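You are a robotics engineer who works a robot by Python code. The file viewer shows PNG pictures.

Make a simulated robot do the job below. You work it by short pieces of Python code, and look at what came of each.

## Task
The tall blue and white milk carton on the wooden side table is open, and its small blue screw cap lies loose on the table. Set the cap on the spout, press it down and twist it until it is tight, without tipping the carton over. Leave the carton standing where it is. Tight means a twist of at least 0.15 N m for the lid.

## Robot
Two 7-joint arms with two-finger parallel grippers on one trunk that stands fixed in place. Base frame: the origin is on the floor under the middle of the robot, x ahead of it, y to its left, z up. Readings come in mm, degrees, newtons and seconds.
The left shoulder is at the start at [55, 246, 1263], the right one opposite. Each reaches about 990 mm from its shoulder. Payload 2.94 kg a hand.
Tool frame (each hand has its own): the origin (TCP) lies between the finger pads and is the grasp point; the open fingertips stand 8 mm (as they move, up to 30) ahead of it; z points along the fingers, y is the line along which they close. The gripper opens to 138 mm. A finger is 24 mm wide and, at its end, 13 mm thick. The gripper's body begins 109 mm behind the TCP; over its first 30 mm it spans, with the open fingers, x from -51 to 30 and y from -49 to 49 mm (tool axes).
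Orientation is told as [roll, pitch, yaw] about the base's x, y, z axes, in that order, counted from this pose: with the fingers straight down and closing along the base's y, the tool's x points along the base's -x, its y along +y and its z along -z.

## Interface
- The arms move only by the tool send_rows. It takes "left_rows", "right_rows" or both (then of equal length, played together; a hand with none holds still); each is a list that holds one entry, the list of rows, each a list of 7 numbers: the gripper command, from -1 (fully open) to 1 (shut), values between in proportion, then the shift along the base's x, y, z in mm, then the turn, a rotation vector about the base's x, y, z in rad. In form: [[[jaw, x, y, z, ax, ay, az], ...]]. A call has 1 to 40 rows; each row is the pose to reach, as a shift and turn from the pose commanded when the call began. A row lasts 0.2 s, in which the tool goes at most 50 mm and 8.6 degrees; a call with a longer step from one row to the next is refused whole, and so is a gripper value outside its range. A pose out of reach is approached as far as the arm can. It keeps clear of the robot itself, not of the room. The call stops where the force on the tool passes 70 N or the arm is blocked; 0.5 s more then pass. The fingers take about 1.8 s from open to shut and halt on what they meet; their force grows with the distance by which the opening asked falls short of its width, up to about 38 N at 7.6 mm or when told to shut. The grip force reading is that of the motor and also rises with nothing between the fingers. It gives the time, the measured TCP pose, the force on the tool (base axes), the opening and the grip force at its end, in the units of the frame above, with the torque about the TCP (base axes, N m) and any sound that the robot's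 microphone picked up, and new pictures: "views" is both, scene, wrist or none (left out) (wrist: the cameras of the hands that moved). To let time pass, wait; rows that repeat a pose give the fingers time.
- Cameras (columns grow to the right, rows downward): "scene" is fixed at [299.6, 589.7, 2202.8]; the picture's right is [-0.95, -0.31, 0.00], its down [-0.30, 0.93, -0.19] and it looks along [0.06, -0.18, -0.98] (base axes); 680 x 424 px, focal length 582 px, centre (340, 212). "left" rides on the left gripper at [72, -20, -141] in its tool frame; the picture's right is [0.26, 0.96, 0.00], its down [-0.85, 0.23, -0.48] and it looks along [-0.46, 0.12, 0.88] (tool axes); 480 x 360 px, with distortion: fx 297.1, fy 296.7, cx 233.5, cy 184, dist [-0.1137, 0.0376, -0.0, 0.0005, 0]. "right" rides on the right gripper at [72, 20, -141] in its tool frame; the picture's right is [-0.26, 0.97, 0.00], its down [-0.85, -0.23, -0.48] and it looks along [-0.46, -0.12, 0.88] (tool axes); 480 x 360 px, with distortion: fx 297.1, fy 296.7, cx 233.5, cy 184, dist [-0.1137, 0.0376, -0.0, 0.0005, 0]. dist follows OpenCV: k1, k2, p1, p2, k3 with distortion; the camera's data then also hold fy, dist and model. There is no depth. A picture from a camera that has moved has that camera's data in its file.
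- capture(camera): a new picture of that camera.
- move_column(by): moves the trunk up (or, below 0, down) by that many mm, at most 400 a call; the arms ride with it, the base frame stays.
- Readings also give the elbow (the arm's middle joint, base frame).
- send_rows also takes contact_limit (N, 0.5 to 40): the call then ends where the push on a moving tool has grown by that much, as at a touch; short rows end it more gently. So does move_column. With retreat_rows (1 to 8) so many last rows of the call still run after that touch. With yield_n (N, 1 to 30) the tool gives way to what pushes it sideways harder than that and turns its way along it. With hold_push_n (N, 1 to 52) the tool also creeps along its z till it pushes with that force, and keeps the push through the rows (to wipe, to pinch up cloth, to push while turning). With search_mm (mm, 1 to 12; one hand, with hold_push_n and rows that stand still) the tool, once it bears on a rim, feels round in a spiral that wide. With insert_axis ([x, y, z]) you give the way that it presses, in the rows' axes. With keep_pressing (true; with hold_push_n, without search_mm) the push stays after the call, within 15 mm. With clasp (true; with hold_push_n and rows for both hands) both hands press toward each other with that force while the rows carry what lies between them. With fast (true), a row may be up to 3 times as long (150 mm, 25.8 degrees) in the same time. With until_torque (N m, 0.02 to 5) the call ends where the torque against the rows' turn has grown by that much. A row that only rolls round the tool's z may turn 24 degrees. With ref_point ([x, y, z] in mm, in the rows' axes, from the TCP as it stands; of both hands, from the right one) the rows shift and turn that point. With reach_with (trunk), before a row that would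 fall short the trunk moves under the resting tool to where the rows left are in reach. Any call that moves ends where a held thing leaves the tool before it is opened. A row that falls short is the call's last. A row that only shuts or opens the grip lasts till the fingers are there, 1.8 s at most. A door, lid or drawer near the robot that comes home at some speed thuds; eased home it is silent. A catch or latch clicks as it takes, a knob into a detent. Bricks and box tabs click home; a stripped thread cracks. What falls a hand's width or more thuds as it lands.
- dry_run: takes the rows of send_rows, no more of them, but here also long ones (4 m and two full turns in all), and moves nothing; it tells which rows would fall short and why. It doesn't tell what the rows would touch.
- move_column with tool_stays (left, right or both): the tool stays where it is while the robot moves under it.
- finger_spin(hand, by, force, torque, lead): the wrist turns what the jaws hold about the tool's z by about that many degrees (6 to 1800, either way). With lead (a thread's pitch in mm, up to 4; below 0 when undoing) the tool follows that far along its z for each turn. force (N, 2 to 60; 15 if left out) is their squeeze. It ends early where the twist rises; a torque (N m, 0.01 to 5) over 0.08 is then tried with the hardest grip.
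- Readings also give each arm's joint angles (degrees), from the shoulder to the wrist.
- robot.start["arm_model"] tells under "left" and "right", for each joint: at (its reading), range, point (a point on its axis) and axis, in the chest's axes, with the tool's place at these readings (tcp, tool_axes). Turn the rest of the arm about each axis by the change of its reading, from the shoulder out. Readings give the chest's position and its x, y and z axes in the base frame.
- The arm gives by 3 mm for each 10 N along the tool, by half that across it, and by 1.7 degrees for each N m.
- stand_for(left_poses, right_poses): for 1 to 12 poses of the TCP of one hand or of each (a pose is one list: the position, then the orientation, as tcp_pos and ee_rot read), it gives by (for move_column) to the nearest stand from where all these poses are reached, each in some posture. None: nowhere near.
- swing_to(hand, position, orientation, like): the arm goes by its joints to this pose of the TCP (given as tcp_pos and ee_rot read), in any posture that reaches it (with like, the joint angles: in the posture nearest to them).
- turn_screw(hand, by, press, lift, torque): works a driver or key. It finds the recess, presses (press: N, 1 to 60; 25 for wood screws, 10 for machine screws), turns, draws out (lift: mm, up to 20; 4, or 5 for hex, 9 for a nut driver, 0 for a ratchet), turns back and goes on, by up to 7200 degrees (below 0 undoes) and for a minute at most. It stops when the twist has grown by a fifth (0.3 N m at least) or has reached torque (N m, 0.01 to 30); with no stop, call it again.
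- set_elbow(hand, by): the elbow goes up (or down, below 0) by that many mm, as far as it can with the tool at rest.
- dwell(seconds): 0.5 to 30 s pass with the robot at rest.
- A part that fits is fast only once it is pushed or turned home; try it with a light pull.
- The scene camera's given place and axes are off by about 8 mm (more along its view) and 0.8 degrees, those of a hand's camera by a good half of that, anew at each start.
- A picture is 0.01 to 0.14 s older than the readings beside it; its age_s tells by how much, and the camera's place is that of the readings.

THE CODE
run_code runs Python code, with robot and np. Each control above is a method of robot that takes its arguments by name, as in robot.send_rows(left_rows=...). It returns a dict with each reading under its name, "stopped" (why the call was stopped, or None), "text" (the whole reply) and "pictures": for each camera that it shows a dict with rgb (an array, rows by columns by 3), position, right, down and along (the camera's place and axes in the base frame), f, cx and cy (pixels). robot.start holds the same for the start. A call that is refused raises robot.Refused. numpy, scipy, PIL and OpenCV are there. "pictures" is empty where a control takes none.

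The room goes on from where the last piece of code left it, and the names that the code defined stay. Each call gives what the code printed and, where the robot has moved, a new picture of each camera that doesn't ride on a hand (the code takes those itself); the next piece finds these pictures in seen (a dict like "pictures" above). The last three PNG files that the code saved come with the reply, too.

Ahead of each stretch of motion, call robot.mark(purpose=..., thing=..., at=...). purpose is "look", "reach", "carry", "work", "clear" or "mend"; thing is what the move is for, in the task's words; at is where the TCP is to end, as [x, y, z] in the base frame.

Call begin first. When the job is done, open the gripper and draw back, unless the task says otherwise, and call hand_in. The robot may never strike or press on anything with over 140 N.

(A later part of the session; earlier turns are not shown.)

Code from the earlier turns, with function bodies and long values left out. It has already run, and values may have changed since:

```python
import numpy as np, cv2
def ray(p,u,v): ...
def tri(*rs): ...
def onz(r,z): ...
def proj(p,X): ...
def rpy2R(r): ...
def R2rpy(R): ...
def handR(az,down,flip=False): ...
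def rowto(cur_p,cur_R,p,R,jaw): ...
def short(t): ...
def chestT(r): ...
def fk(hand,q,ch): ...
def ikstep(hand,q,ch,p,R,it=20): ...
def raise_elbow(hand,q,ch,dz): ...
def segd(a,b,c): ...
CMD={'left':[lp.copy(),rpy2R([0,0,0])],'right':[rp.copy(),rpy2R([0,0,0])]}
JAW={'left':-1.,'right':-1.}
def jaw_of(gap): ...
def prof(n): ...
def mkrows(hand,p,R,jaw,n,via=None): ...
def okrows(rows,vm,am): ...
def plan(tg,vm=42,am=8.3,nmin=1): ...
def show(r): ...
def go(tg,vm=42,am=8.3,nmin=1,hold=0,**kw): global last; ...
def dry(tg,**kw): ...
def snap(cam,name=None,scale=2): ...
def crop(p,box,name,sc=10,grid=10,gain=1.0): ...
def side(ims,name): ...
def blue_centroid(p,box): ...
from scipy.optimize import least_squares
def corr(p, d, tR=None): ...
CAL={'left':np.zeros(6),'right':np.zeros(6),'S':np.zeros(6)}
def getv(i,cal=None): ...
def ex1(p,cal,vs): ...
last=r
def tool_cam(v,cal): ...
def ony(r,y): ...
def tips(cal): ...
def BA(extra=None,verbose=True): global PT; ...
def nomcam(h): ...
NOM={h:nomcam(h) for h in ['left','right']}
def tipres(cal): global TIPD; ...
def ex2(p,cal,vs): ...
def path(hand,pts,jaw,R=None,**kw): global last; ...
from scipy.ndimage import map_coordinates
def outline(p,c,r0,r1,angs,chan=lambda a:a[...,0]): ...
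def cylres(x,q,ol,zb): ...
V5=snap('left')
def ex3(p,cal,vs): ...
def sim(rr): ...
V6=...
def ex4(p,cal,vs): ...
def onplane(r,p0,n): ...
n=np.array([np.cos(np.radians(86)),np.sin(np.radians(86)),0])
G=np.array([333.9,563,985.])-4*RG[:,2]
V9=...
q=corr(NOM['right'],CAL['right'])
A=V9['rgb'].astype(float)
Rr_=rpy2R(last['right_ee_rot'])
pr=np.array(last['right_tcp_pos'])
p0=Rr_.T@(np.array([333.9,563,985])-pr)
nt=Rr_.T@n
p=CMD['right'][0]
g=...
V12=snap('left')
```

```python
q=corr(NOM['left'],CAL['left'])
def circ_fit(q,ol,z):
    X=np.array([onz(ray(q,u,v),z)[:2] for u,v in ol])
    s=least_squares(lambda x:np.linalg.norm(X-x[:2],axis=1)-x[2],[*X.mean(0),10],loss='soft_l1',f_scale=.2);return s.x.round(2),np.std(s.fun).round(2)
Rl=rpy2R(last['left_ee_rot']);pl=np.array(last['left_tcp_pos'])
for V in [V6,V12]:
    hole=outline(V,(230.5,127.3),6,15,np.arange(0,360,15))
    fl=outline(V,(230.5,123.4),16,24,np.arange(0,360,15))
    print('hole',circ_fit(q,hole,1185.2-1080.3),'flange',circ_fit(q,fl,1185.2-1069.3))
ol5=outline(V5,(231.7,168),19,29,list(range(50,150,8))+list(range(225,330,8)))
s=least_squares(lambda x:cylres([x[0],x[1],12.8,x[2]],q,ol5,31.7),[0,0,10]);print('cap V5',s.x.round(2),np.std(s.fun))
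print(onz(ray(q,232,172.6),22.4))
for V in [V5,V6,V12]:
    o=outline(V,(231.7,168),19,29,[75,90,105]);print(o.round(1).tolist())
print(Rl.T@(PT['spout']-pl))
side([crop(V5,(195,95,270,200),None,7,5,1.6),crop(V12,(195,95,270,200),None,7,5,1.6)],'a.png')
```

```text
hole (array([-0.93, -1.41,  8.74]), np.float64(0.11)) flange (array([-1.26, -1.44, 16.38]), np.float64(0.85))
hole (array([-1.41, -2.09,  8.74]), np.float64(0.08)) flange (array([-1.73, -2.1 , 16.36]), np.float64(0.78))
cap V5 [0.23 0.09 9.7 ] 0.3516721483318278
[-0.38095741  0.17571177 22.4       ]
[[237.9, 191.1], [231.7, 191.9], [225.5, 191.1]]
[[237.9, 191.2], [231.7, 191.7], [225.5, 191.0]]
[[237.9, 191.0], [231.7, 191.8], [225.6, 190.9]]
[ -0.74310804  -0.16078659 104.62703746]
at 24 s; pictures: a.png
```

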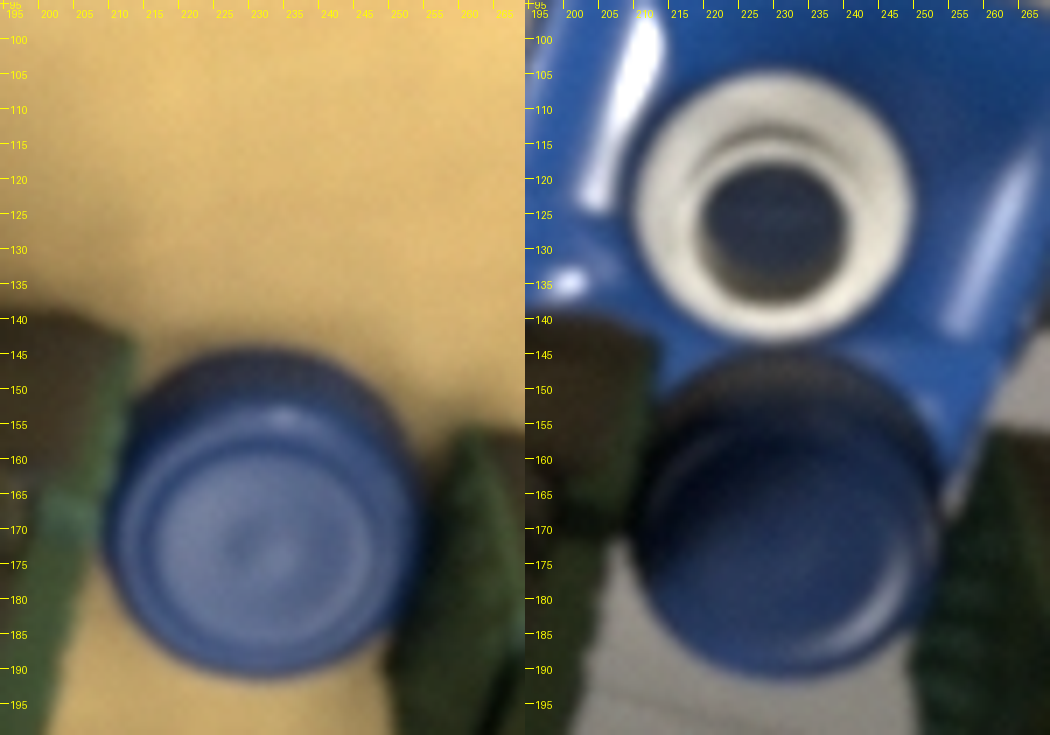

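```python
robot.mark(purpose='carry',thing='blue screw cap onto the spout',at=[335,564.8,1110])
r=go({'left':dict(p=[335.0,564.8,1118.5],R=rpy2R([0,0,135]))},vm=20)
V14=snap('left')
side([crop(V14,(185,100,285,205),None,10,5,1.6)],'a.png')
```

```text
stopped: None t 25.4
left [335.0, 565.6, 1119.2] [-0.1, 0.2, 135.0] F [-0.2, -0.6, 0.0] T [0.03, -0.02, -0.01] gap 26.7 29.7 
   q [85.3, 125.5, -80.4, 127.2, 109.7, -84.9, 154.3] elbow [-24.4, 589.8, 1394.8]
right [334.4, 558.7, 986.0] [-0.4, -70.0, 86.3] F [-1.5, 0.0, 0.3] T [-0.04, 0.06, 0.01] gap 74.8 14.0 
   q [94.7, -18.3, -87.2, 56.7, -143.1, 8.5, -125.1] elbow [343.5, -1.5, 1216.3]
chest [15.9, 0.6, 1254.3]
view 14
at 25 s; pictures: scene, left.png, a.png
```

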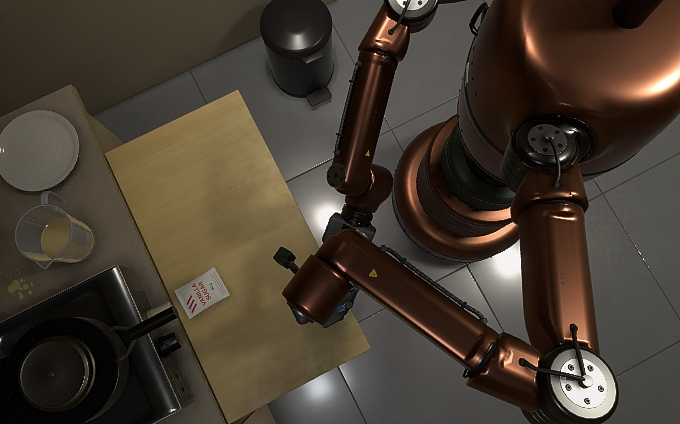

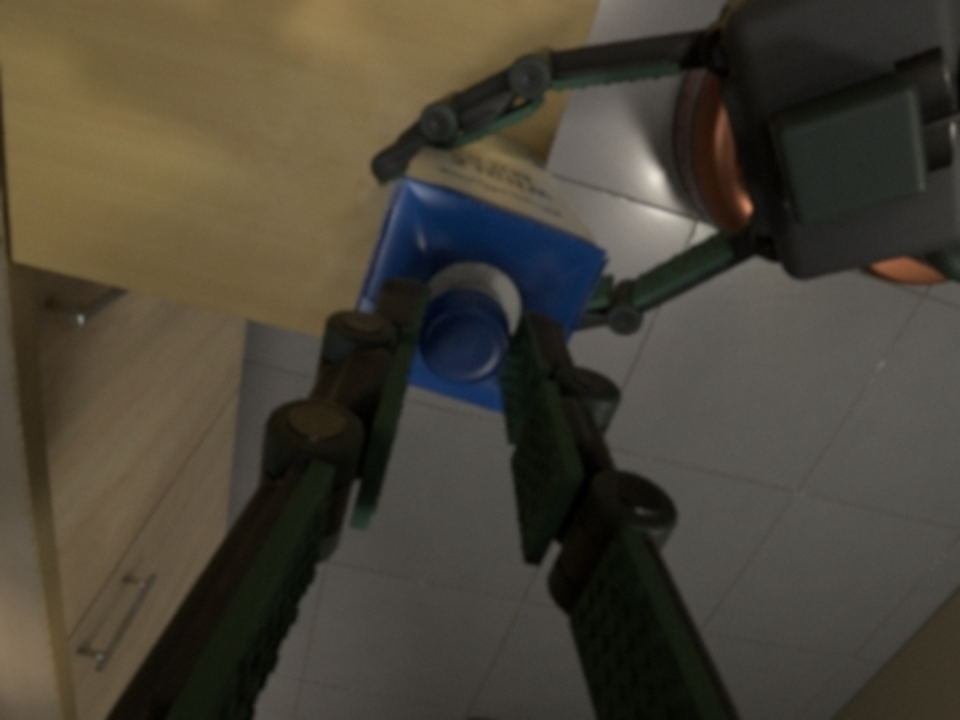

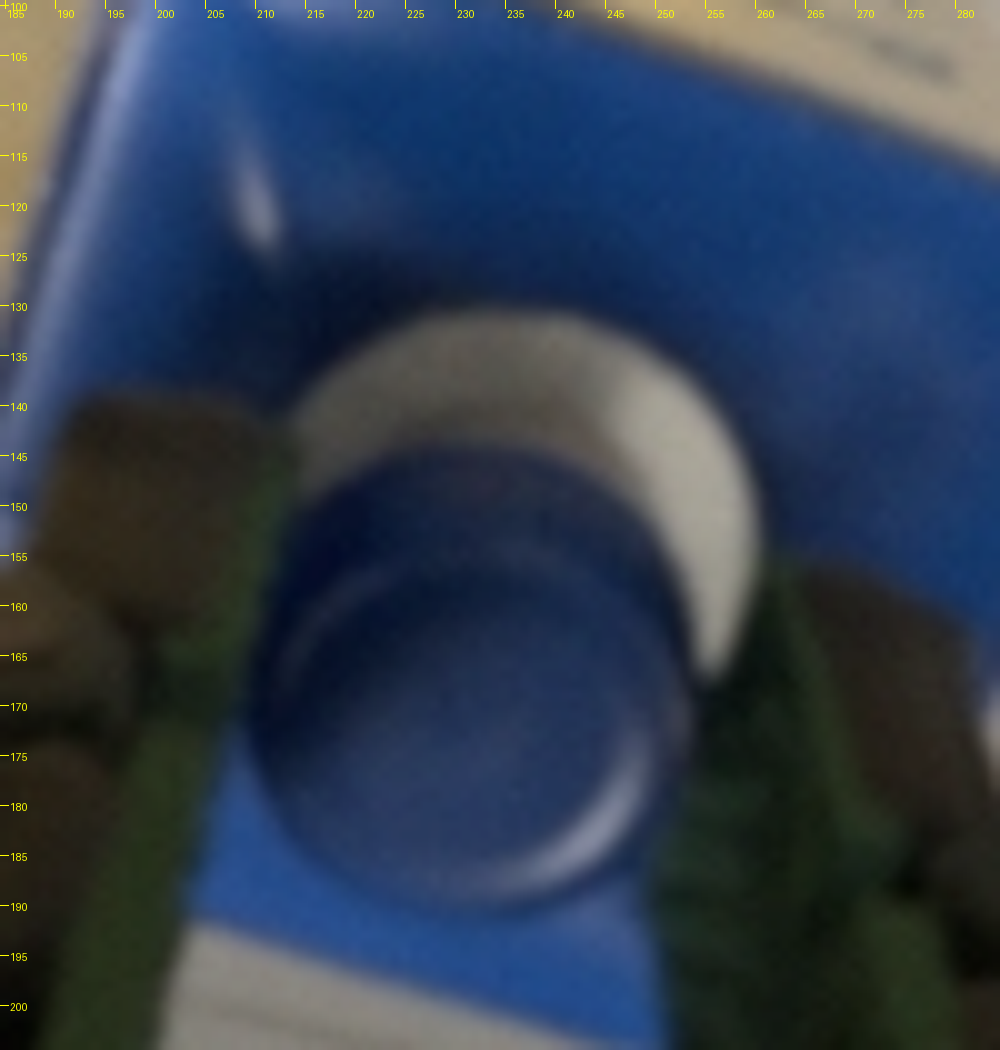

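```python
def outline2(p,c,r0,r1,angs):
    A=p['rgb'].astype(float)[...,0];out=[]
    for a in np.radians(angs):
        rs=np.arange(r0,r1,.1);v=map_coordinates(A,[c[1]+rs*np.sin(a),c[0]+rs*np.cos(a)],order=3)
        g=np.convolve(np.gradient(v),np.ones(15)/15,'same');i=np.argmin(g[8:-8])+8
        out.append([c[0]+rs[i]*np.cos(a),c[1]+rs[i]*np.sin(a)])
    return np.array(out)
fl12=outline2(V12,(230,123.6),16,24,np.arange(160,390,10))
fl14=outline2(V14,(235,155),21,30,np.arange(218,362,6))
for zf in [1067,1069.3,1072]:
    print(zf,circ_fit(q,fl12,1185.0-zf),circ_fit(q,fl14,1119.0-zf))
r0=circ_fit(q,fl12,1185.0-1069.3)[0][2]
X=np.array([onz(ray(q,u,v),1119-1069.3)[:2] for u,v in fl14])
s=least_squares(lambda x:np.linalg.norm(X-x,axis=1)-r0,[0,0]);print(s.x,np.std(s.fun))
Rl=rpy2R(last['left_ee_rot']);print(Rl@np.r_[s.x,0])
```

```text
1067 (array([-2.36, -1.9 , 16.46]), np.float64(0.1)) (array([-1.61,  2.09, 16.42]), np.float64(0.09))
1069.3 (array([-1.68, -2.05, 16.31]), np.float64(0.1)) (array([-0.69,  1.84, 16.21]), np.float64(0.08))
1072 (array([-0.88, -2.22, 16.13]), np.float64(0.1)) (array([ 0.39,  1.54, 15.96]), np.float64(0.08))
[-0.81927828  1.83707382] 0.08725077027475096
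[-1.87831117 -0.71969959 -0.00606609]
at 25 s; pictures: none, as the robot has not moved
```

```python
robot.mark(purpose='carry',thing='blue screw cap onto the spout',at=[333.2,564.2,1107])
xy=[333.2,564.2]
pts=[[334.0,564.5,1117.3]]+[xy+[z] for z in np.arange(1116,1099,-1.1)]
r=path('left',pts,JAW['left'],contact_limit=4)
print(r['text'].split('\n')[-1])
V15=snap('left')
side([crop(V15,(185,100,285,205),None,10,5,1.6)],'a.png')
```

```text
stopped: stopped in row 9 (left hand): the force on the tool changed by as much as was asked; the commanded pose now lies on the row's line, as far along as the tool got t 27.8
left [332.7, 564.6, 1113.7] [-0.1, 0.3, 135.0] F [0.7, 0.3, 1.7] T [0.01, -0.01, 0.02] gap 26.7 29.2 
   q [84.7, 125.9, -80.7, 127.8, 109.3, -83.9, 154.3] elbow [-22.9, 587.6, 1395.6]
right [334.4, 558.7, 986.0] [-0.4, -70.0, 86.3] F [-2.4, 0.4, -0.4] T [0.02, -0.04, 0.02] gap 74.8 12.9 
   q [94.8, -18.2, -87.2, 56.8, -143.0, 8.6, -125.1] elbow [343.5, -1.5, 1216.3]
chest [16.1, 0.6, 1254.3]
stopped in row 9 (left hand): the force on the tool changed by as much as was asked; the commanded pose now lies on the row's line, as far along as the tool got
view 15
at 28 s; pictures: scene, left.png, a.png
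```

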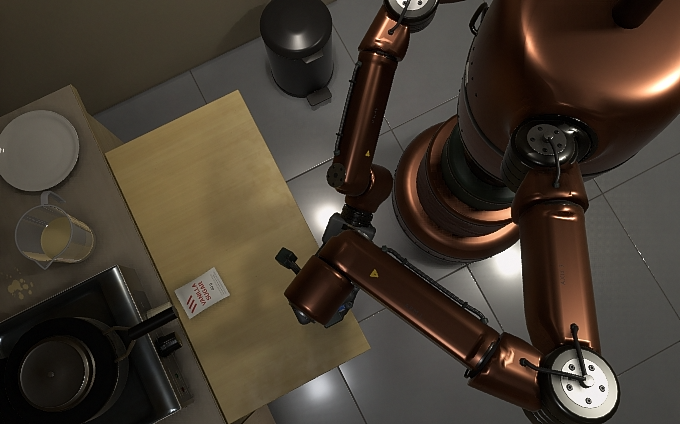

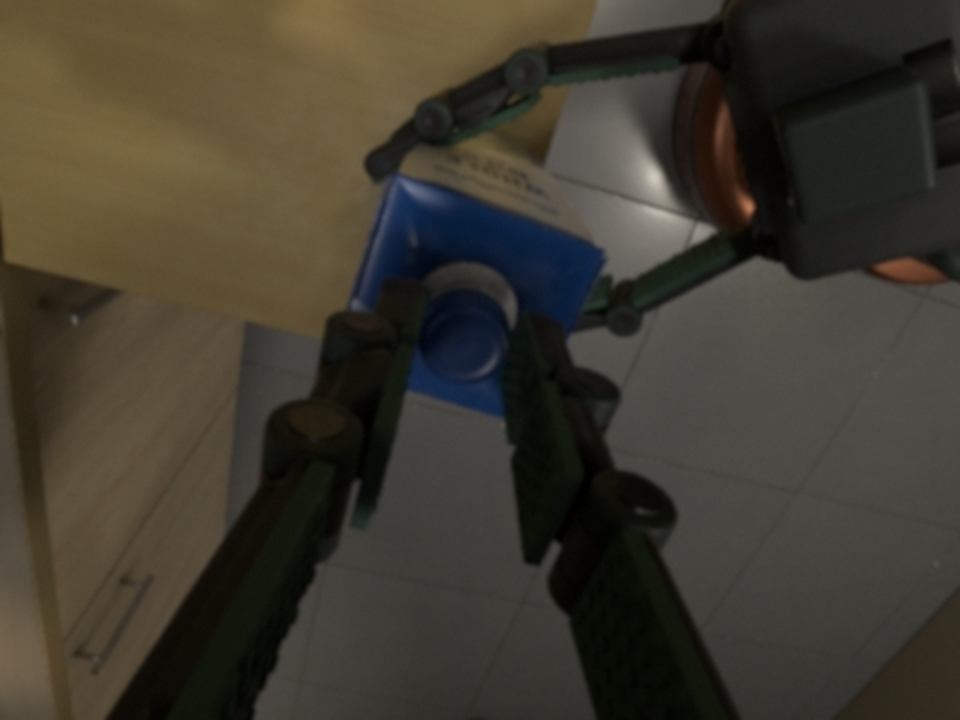

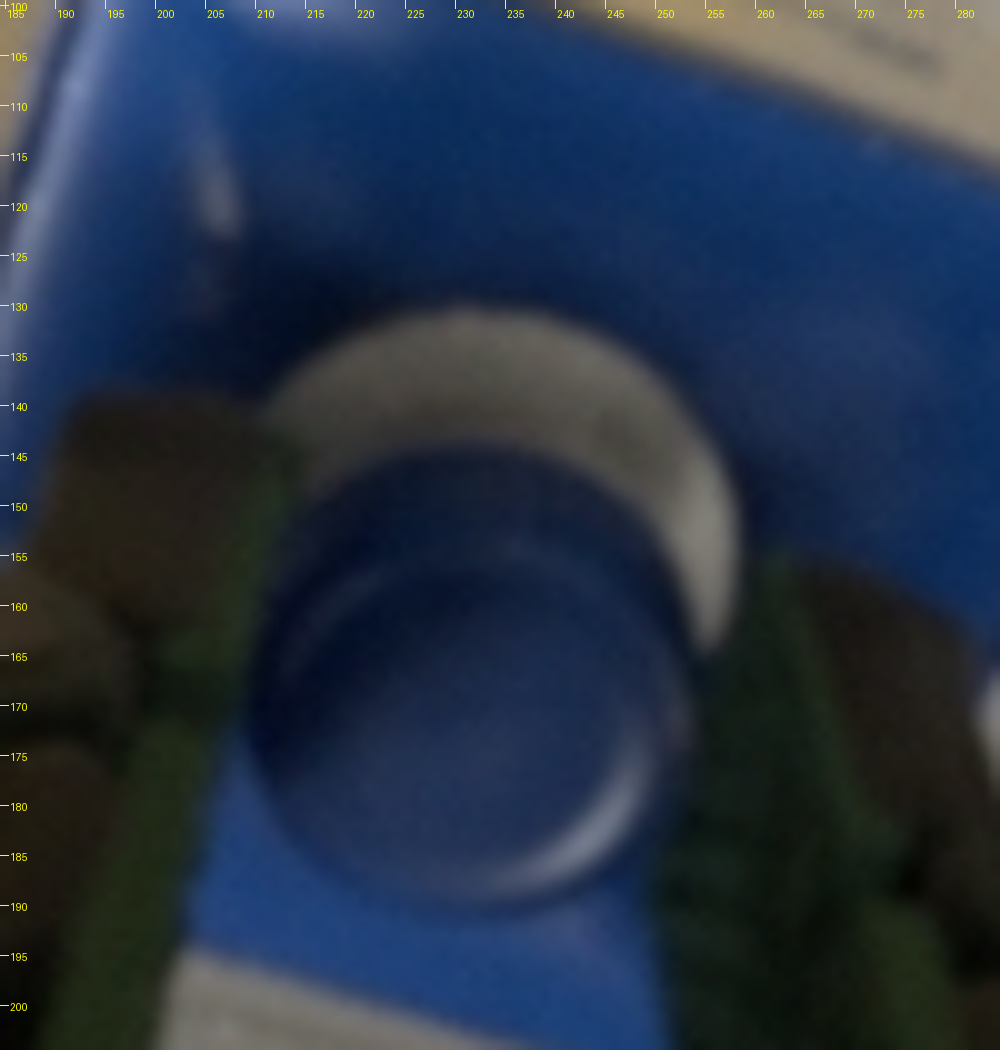

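```python
fl15=outline2(V15,(232,156),21,31,np.arange(220,362,6))
for zf in [1067,1069.3,1071,1073]:
    print(zf,circ_fit(q,fl12,1185.0-zf),circ_fit(q,fl14,1119.0-zf),circ_fit(q,fl15,1113.7-zf))
for V in [V5,V14,V15]:
    o=outline(V,(231.7,168),19,29,[240,255,270,285,300]);print(o.round(1).tolist())
# depth of the carton's top from its apparent size in the views from above
side([crop(V12,(170,60,310,215),None,4,10,1.6),crop(V15,(170,60,310,215),None,4,10,2)],'a.png')
```

```text
1067 (array([-2.36, -1.9 , 16.46]), np.float64(0.1)) (array([-1.61,  2.09, 16.42]), np.float64(0.09)) (array([-0.38, -0.03, 16.35]), np.float64(0.11))
1069.3 (array([-1.68, -2.05, 16.31]), np.float64(0.1)) (array([-0.69,  1.84, 16.21]), np.float64(0.08)) (array([ 0.55, -0.26, 16.14]), np.float64(0.11))
1071 (array([-1.18, -2.16, 16.19]), np.float64(0.1)) (array([-1.000e-02,  1.650e+00,  1.605e+01]), np.float64(0.08)) (array([ 1.24, -0.44, 15.97]), np.float64(0.11))
1073 (array([-0.59, -2.29, 16.06]), np.float64(0.1)) (array([ 0.79,  1.43, 15.87]), np.float64(0.08)) (array([ 2.05, -0.64, 15.79]), np.float64(0.11))
[[219.6, 147.0], [225.5, 144.7], [231.7, 144.0], [237.9, 144.7], [243.7, 147.2]]
[[219.8, 147.4], [225.4, 144.5], [231.7, 144.1], [237.9, 144.7], [243.8, 147.0]]
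[[219.7, 147.3], [225.5, 144.8], [231.7, 143.8], [237.9, 144.7], [243.7, 147.3]]
at 28 s; pictures: a.png
```

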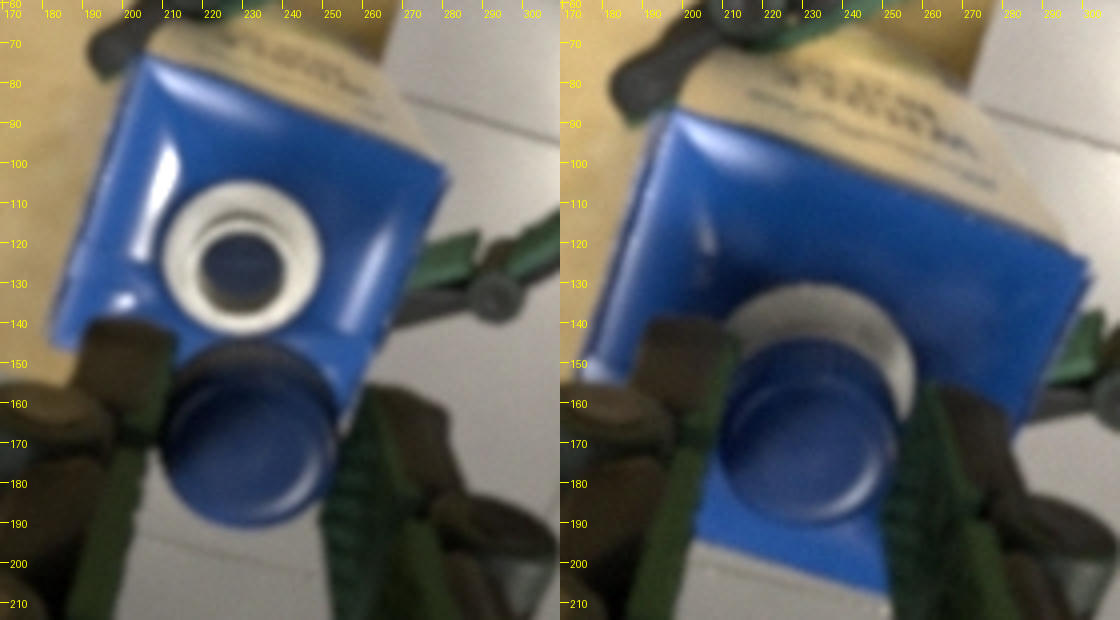

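```python
robot.mark(purpose='work',thing='press the blue screw cap down on the spout',at=[333.5,564,1107])
r=robot.send_rows(left_rows=[[[JAW['left'],0,0,0,0,0,0]]*3],hold_push_n=10,search_mm=3)
last=r;show(r);print(r['text'].split('\n')[-2:])
V16=snap('left')
side([crop(V16,(185,100,285,205),None,10,5,2)],'a.png')
```

```text
stopped: None t 45.0
left [331.1, 564.8, 1109.4] [0.0, 0.8, 135.0] F [6.8, -0.3, 7.9] T [0.09, -0.38, 0.05] gap 26.7 29.7 
   q [81.4, 126.5, -78.9, 127.8, 109.9, -81.9, 153.2] elbow [-28.1, 585.0, 1399.2]
right [332.1, 560.1, 986.4] [-2.3, -70.1, 88.3] F [-1.9, 1.9, 0.0] T [-0.05, -0.34, -0.02] gap 74.8 13.1 
   q [94.6, -18.5, -86.9, 56.9, -143.6, 9.1, -125.5] elbow [342.7, -0.7, 1209.8]
chest [16.8, 1.2, 1253.6]
['chest position: [16.8, 1.2, 1253.6]', 'chest axes: [[0.999, -0.0001, -0.045], [0.0001, 1.0, -0.0002], [0.045, 0.0002, 0.999]]']
view 16
at 45 s; pictures: scene, left.png, a.png
```

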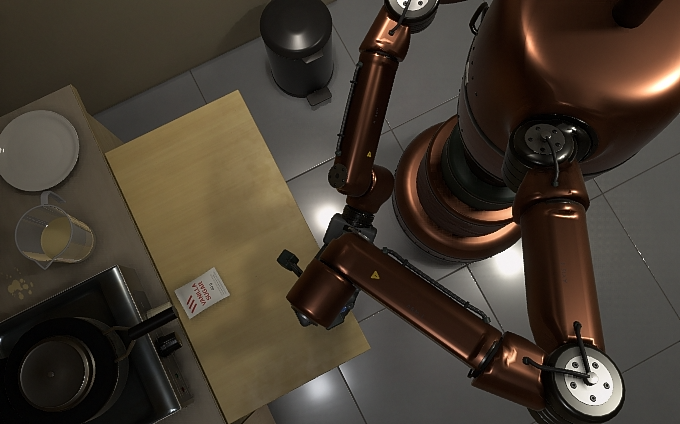

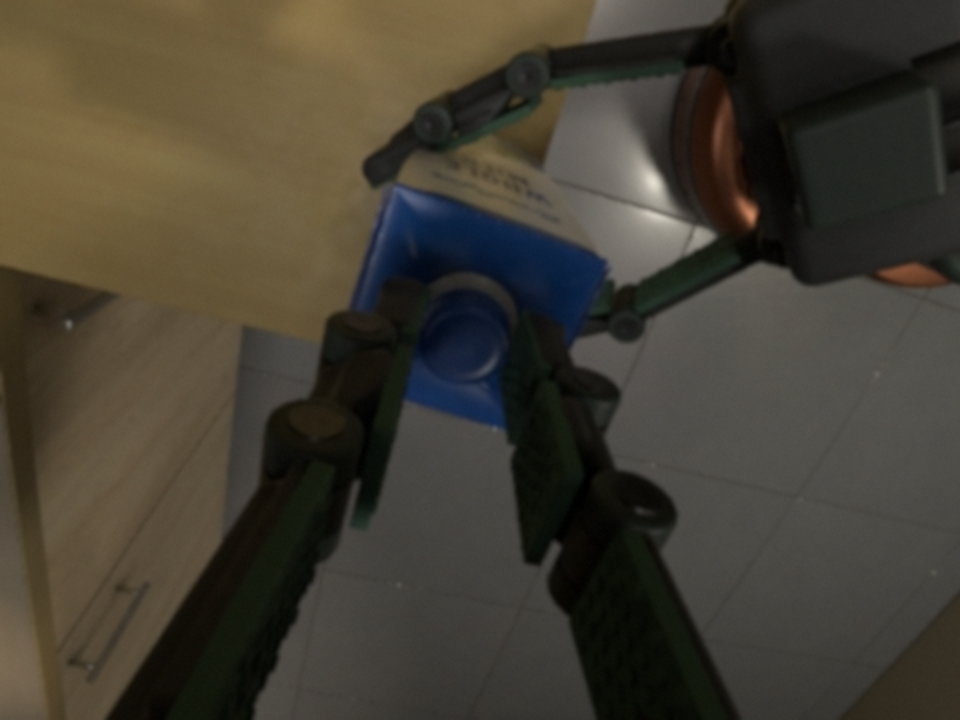

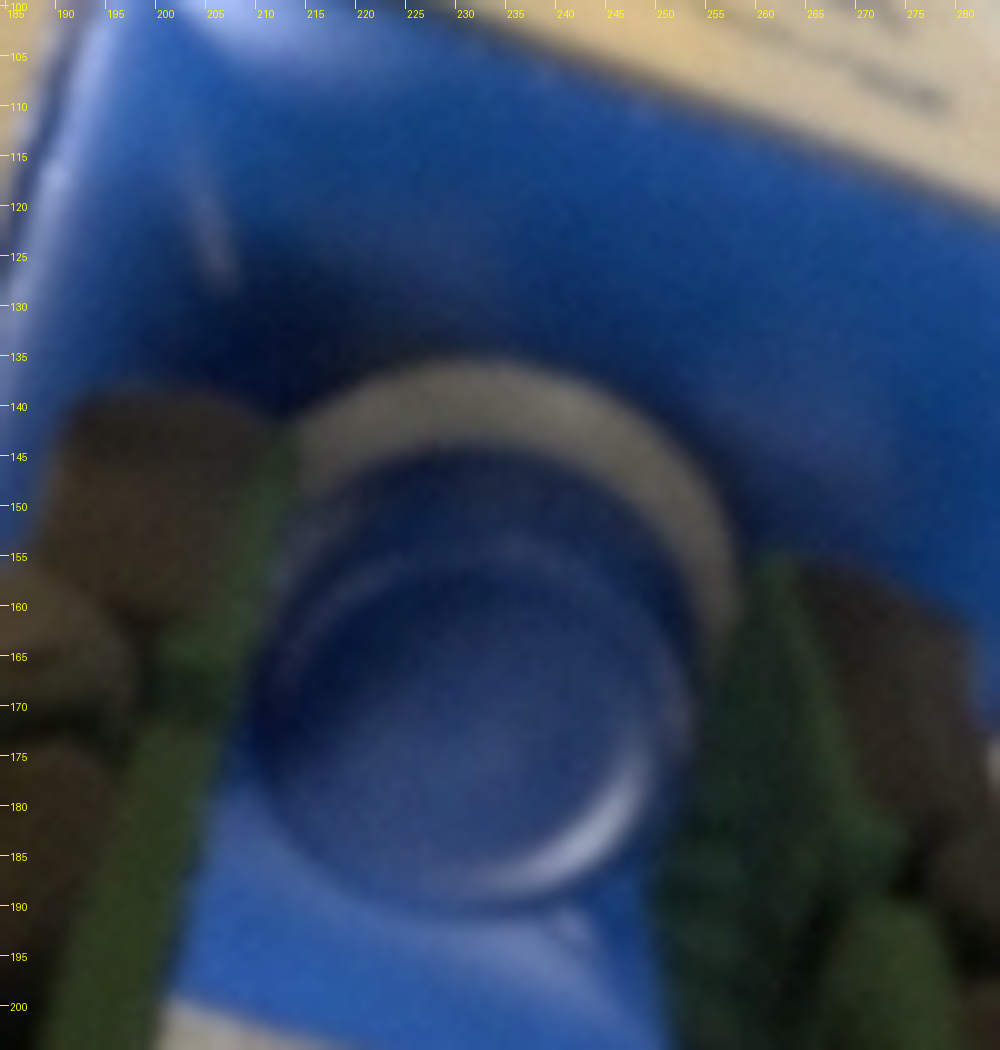

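```python
print(r['text'])
fl16=outline2(V16,(232,161),22,31,np.arange(228,350,6))
for zf in [1069.3,1071,1073]:
    print(zf,circ_fit(q,fl16,1109.4-zf))
V17=snap('right')
```

```text
clock: 45.0
left_tcp_pos: [331.1, 564.8, 1109.4]
left_ee_rot: [0.0, 0.8, 135.0]
left_ft_force: [6.8, -0.3, 7.9]
left_mean force: [0.92, -1.37, 7.83]
left_wrist_torque: [0.09, -0.38, 0.05]
left_finger_gap: 26.7
left_grasp_force: 29.7
left_joint angles: [81.4, 126.5, -78.9, 127.8, 109.9, -81.9, 153.2]
left_elbow: [-28.1, 585.0, 1399.2]
right_tcp_pos: [332.1, 560.1, 986.4]
right_ee_rot: [-2.3, -70.1, 88.3]
right_ft_force: [-1.9, 1.9, 0.0]
right_mean force: [-0.57, 1.92, 0.41]
right_wrist_torque: [-0.05, -0.34, -0.02]
right_finger_gap: 74.8
right_grasp_force: 13.1
right_joint angles: [94.6, -18.5, -86.9, 56.9, -143.6, 9.1, -125.5]
right_elbow: [342.7, -0.7, 1209.8]
left joints allow a turn about the tool's z of: [320.0, -20.0]
the left tool went since the first touch: [-1.5, 1.3, -4.0]
trunk travel left (down, up): [-425.0, 309.0]
chest position: [16.8, 1.2, 1253.6]
chest axes: [[0.999, -0.0001, -0.045], [0.0001, 1.0, -0.0002], [0.045, 0.0002, 0.999]]
1069.3 (array([-1.23,  0.24, 16.17]), np.float64(0.11))
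1071 (array([-0.5 ,  0.05, 16.01]), np.float64(0.11))
1073 (array([ 0.35, -0.16, 15.81]), np.float64(0.1))
view 17
at 45 s; pictures: right.png
```

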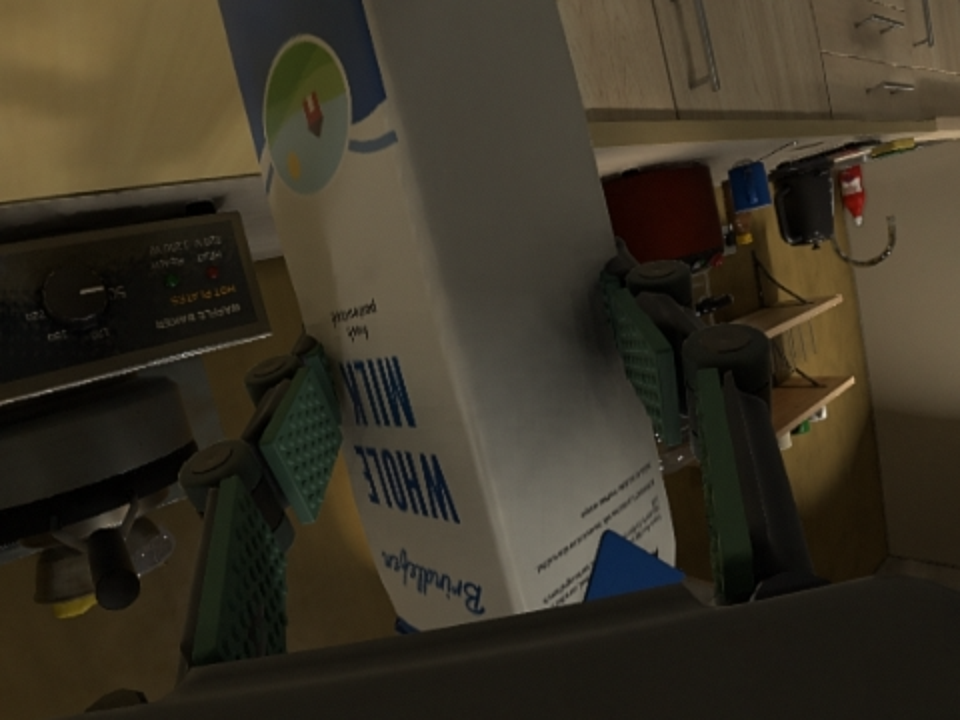

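```python
robot.mark(purpose='work',thing='press the blue screw cap down on the spout',at=[333.8,564.2,1109])
j=JAW['left']
r=robot.send_rows(left_rows=[[[j,1.8,-.3,0,0,0,0],[j,3.6,-.6,0,0,0,0],[j,3.6,-.6,0,0,0,0],[j,3.6,-.6,0,0,0,0]]],hold_push_n=8)
last=r;show(r);print(r.get('left_mean force'),r.get('right_mean force'))
V18=snap('left')
fl=outline2(V18,(232,161),22,31,np.arange(228,350,6));print(circ_fit(q,fl,r['left_tcp_pos'][2]-1071))
```

```text
stopped: None t 46.0
left [334.1, 563.8, 1108.6] [0.3, 0.4, 134.9] F [3.0, -1.1, 7.0] T [0.14, -0.25, 0.01] gap 26.7 29.0 
   q [81.3, 125.8, -78.7, 127.4, 109.9, -82.4, 153.6] elbow [-24.2, 585.0, 1401.9]
right [333.5, 559.0, 986.8] [-0.7, -70.2, 86.7] F [-2.5, -0.1, 0.2] T [0.01, -0.08, 0.01] gap 74.8 13.3 
   q [94.5, -18.4, -87.1, 56.7, -143.4, 8.5, -125.2] elbow [340.3, -1.2, 1211.7]
chest [16.7, 1.2, 1253.5]
[3.74, -1.33, 8.34] [-2.29, 0.77, -0.01]
view 18
(array([-0.23, -0.02, 15.93]), np.float64(0.1))
at 46 s; pictures: scene, left.png
```

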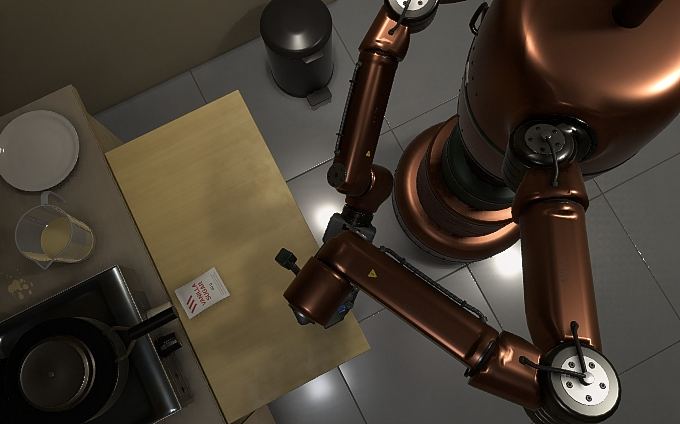

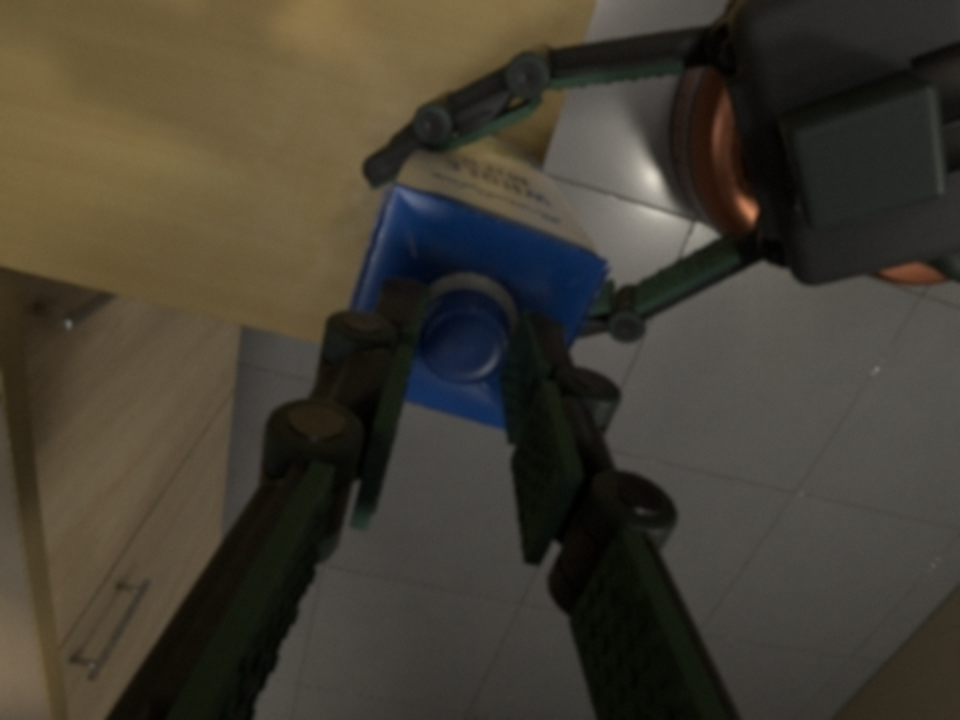

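```python
robot.mark(purpose='work',thing='twist the blue screw cap tight',at=[334.5,563.5,1106])
angs=np.cumsum([4,8]+[14]*11+[9])
rows=[[j,(.6 if i==0 else 1.2),(-.25 if i==0 else -.5),0,0,0,-float(np.radians(a))] for i,a in enumerate(angs)]
r=robot.send_rows(left_rows=[rows],hold_push_n=7,until_torque=0.12)
last=r;print(r['text'])
V19=snap('left')
```

```text
clock: 49.2
left_tcp_pos: [331.9, 564.2, 1105.9]
left_ee_rot: [0.6, -0.1, -39.7]
left_ft_force: [1.7, -0.2, 6.1]
left_wrist_torque: [-0.26, 0.17, 0.02]
left_finger_gap: 26.7
left_grasp_force: 29.4
left_joint angles: [80.2, 126.0, -78.1, 128.4, 109.0, -81.6, -20.4]
left_elbow: [-25.2, 585.7, 1401.5]
right_tcp_pos: [333.7, 558.6, 986.8]
right_ee_rot: [-0.4, -70.1, 86.2]
right_ft_force: [-1.3, 0.0, 0.0]
right_wrist_torque: [0.05, 0.05, 0.01]
right_finger_gap: 74.8
right_grasp_force: 13.2
right_joint angles: [94.6, -18.3, -87.1, 56.8, -143.2, 8.6, -125.1]
right_elbow: [342.0, -3.6, 1211.5]
left joints allow a turn about the tool's z of: [150.0, -190.0]
trunk travel left (down, up): [-425.0, 309.0]
chest position: [16.6, 1.3, 1253.5]
chest axes: [[0.999, 0.0, -0.0448], [0.0, 1.0, -0.0003], [0.0448, 0.0003, 0.999]]
view 19
at 49 s; pictures: scene, left.png
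```

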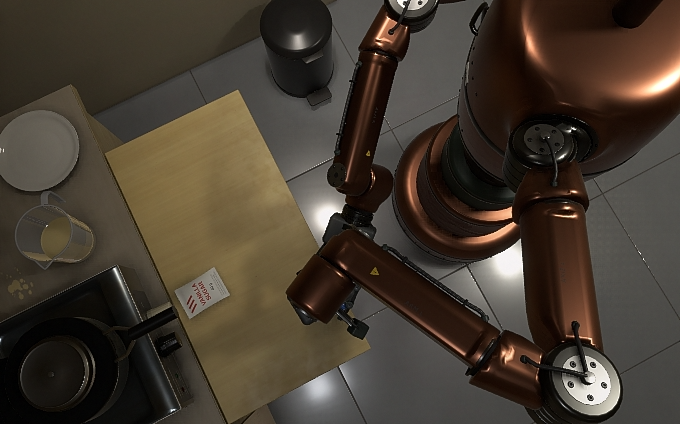

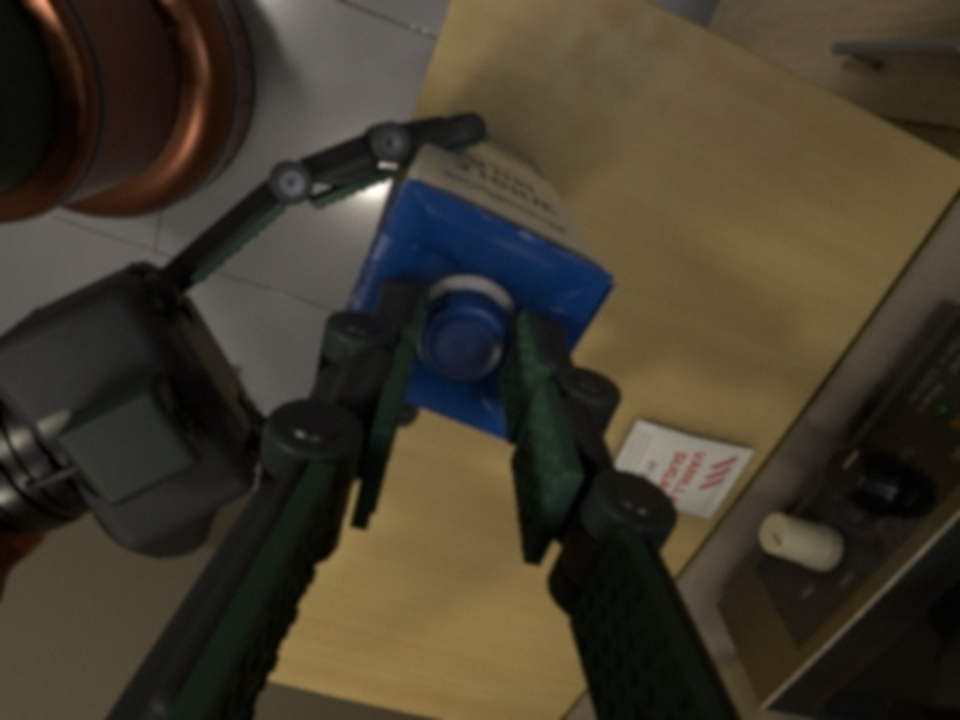

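```python
angs=np.cumsum([4]+[7]*6+[5]*19)
print(angs[-1])
rows=[[j,0,0,0,0,0,-float(np.radians(a))] for a in angs]
r=robot.send_rows(left_rows=[rows],hold_push_n=7,until_torque=0.19)
last=r;print(r['text'])
V20=snap('left')
```

```text
141
clock: 53.2
left_tcp_pos: [333.8, 565.2, 1105.7]
left_ee_rot: [0.5, 0.1, -126.3]
left_ft_force: [0.2, -0.8, 1.1]
left_wrist_torque: [0.02, 0.07, -0.27]
left_finger_gap: 26.7
left_grasp_force: 29.1
left_joint angles: [80.2, 126.0, -78.3, 127.9, 109.5, -81.4, -107.5]
left_elbow: [-25.2, 585.7, 1401.5]
right_tcp_pos: [333.7, 559.0, 986.9]
right_ee_rot: [-0.5, -70.0, 86.5]
right_ft_force: [-0.4, 0.3, 1.7]
right_wrist_torque: [-0.01, 0.0, 0.21]
right_finger_gap: 74.8
right_grasp_force: 12.9
right_joint angles: [95.1, -18.4, -87.5, 56.6, -142.8, 8.3, -124.9]
right_elbow: [342.1, -1.2, 1214.4]
left joints allow a turn about the tool's z of: [60.0, -280.0]
trunk travel left (down, up): [-425.0, 310.0]
chest position: [16.9, 1.7, 1253.5]
chest axes: [[0.999, -0.0001, -0.0451], [0.0, 1.0, -0.0006], [0.0451, 0.0006, 0.999]]
stopped in row 16 (left hand): the torque grew by the amount asked; the commanded pose is now the measured one
view 20
at 53 s; pictures: scene, left.png
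```

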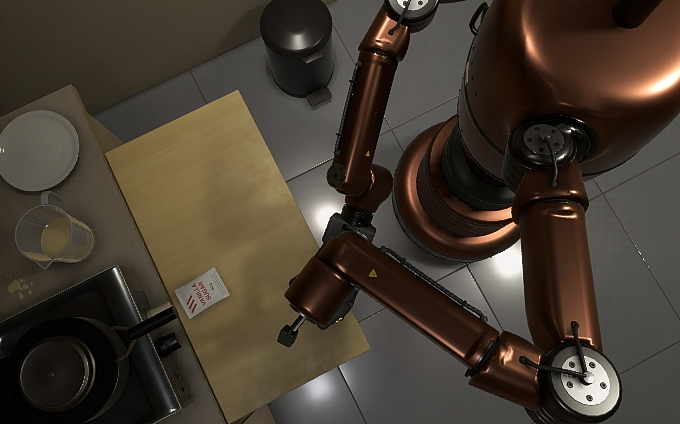

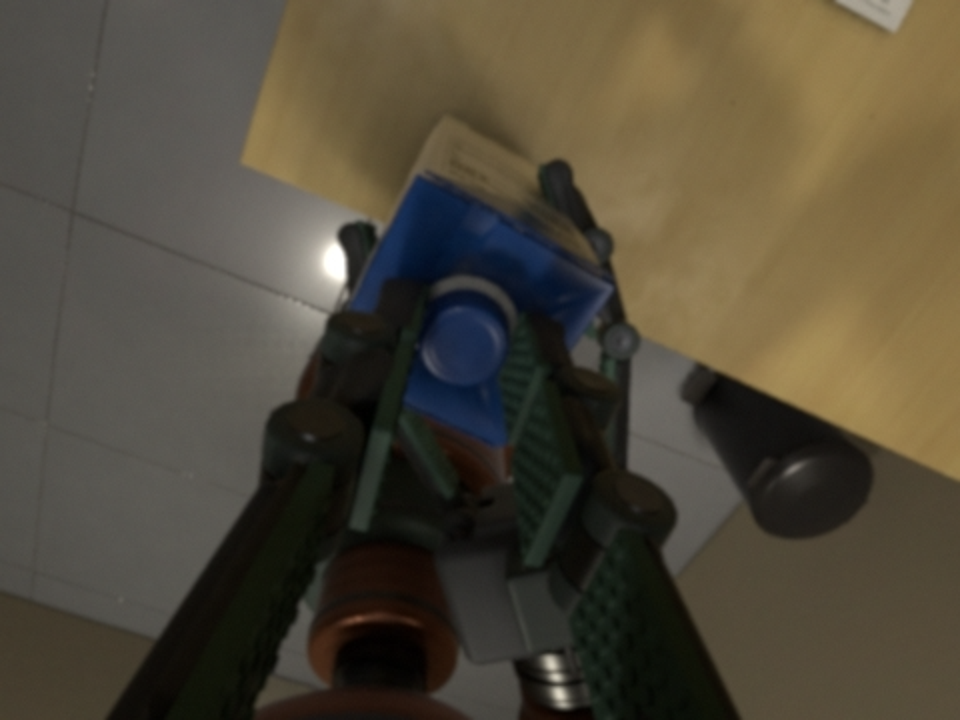

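```python
tot=0
for k in range(4):
    d=2.5 if k==0 else 1.5
    rows=[[j,0,0,0,0,0,-float(np.radians(a))] for a in [d/3,2*d/3,d,d]]
    r=robot.send_rows(left_rows=[rows],hold_push_n=5);last=r;tot+=d
    print(tot,r['left_ee_rot'],r['left_tcp_pos'],r['left_ft_force'],r['left_wrist_torque'],r['right_wrist_torque'],r['left_joint angles'][-1],[l for l in r['text'].split('\n') if 'sound' in l or 'stop' in l])
    if (r['left_wrist_torque'][2]-r['right_wrist_torque'][2])/2>0.22 or r['left_wrist_torque'][2]>0.27: break
V21=snap('left')
```

```text
2.5 [0.5, 0.0, -128.0] [333.5, 565.3, 1105.7] [0.6, 0.7, 4.1] [0.0, 0.01, 0.23] [0.0, 0.03, -0.14] -109.4 []
4.0 [0.4, 0.0, -129.5] [333.9, 565.1, 1105.7] [-0.4, -1.4, 6.5] [-0.04, 0.12, 0.26] [-0.07, 0.09, -0.21] -110.9 []
view 21
at 56 s; pictures: scene, left.png
```

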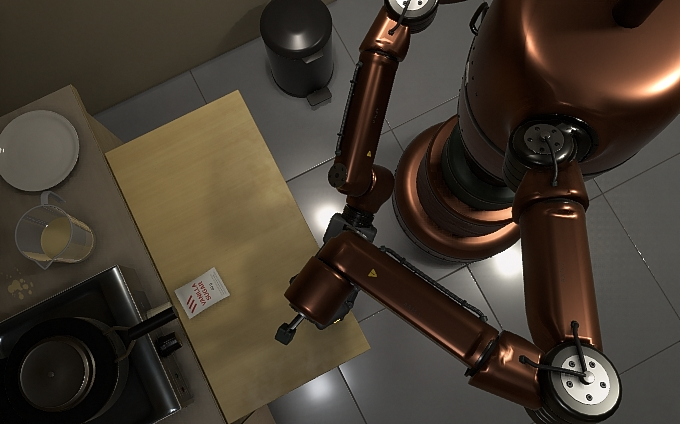

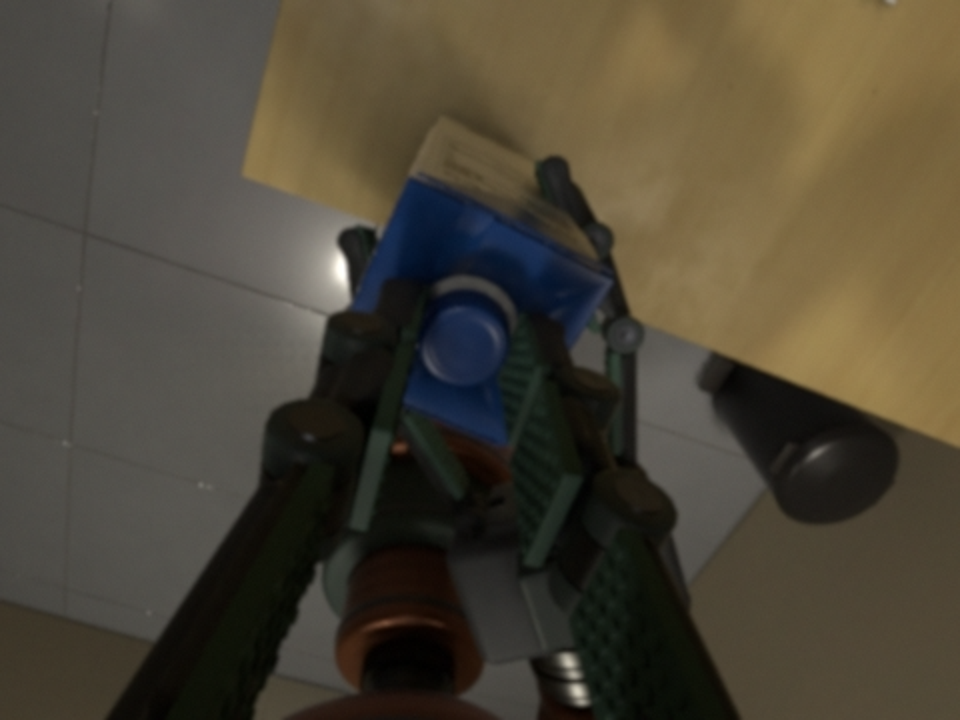

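```python
robot.mark(purpose='clear',thing='blue screw cap',at=[334,565,1200])
jo=jaw_of(55)
rows=[[jaw_of(40),0,0,1.5,0,0,0],[jaw_of(40),0,0,1.5,0,0,0]]+[[jo,0,0,z,0,0,0] for z in [6,18,38,60,80,92,95]]
r=robot.send_rows(left_rows=[rows]);last=r;show(r);JAW['left']=jo
print([l for l in r['text'].split('\n') if 'sound' in l or 'stop' in l])
CMD['left']=[np.array(r['left_tcp_pos']),rpy2R(r['left_ee_rot'])]
V22=snap('left')
crop(V22,(170,55,300,185),'a.png',8,10,1.6)
```

```text
stopped: None t 57.7
left [332.0, 565.5, 1198.9] [0.6, 0.2, -129.9] F [-0.7, -0.3, -0.2] T [-0.02, -0.05, 0.01] gap 54.7 0.1 
   q [84.1, 125.6, -66.8, 121.8, 117.0, -95.8, -111.5] elbow [-24.3, 582.0, 1399.8]
right [333.8, 558.8, 986.8] [-0.1, -69.9, 85.9] F [-0.1, -3.4, 1.3] T [-0.02, 0.07, 0.01] gap 74.8 13.6 
   q [94.4, -18.3, -86.9, 56.9, -143.3, 9.0, -125.2] elbow [341.4, -4.0, 1212.3]
chest [16.9, 1.6, 1253.5]
[]
view 22
at 58 s; pictures: scene, left.png, a.png
```

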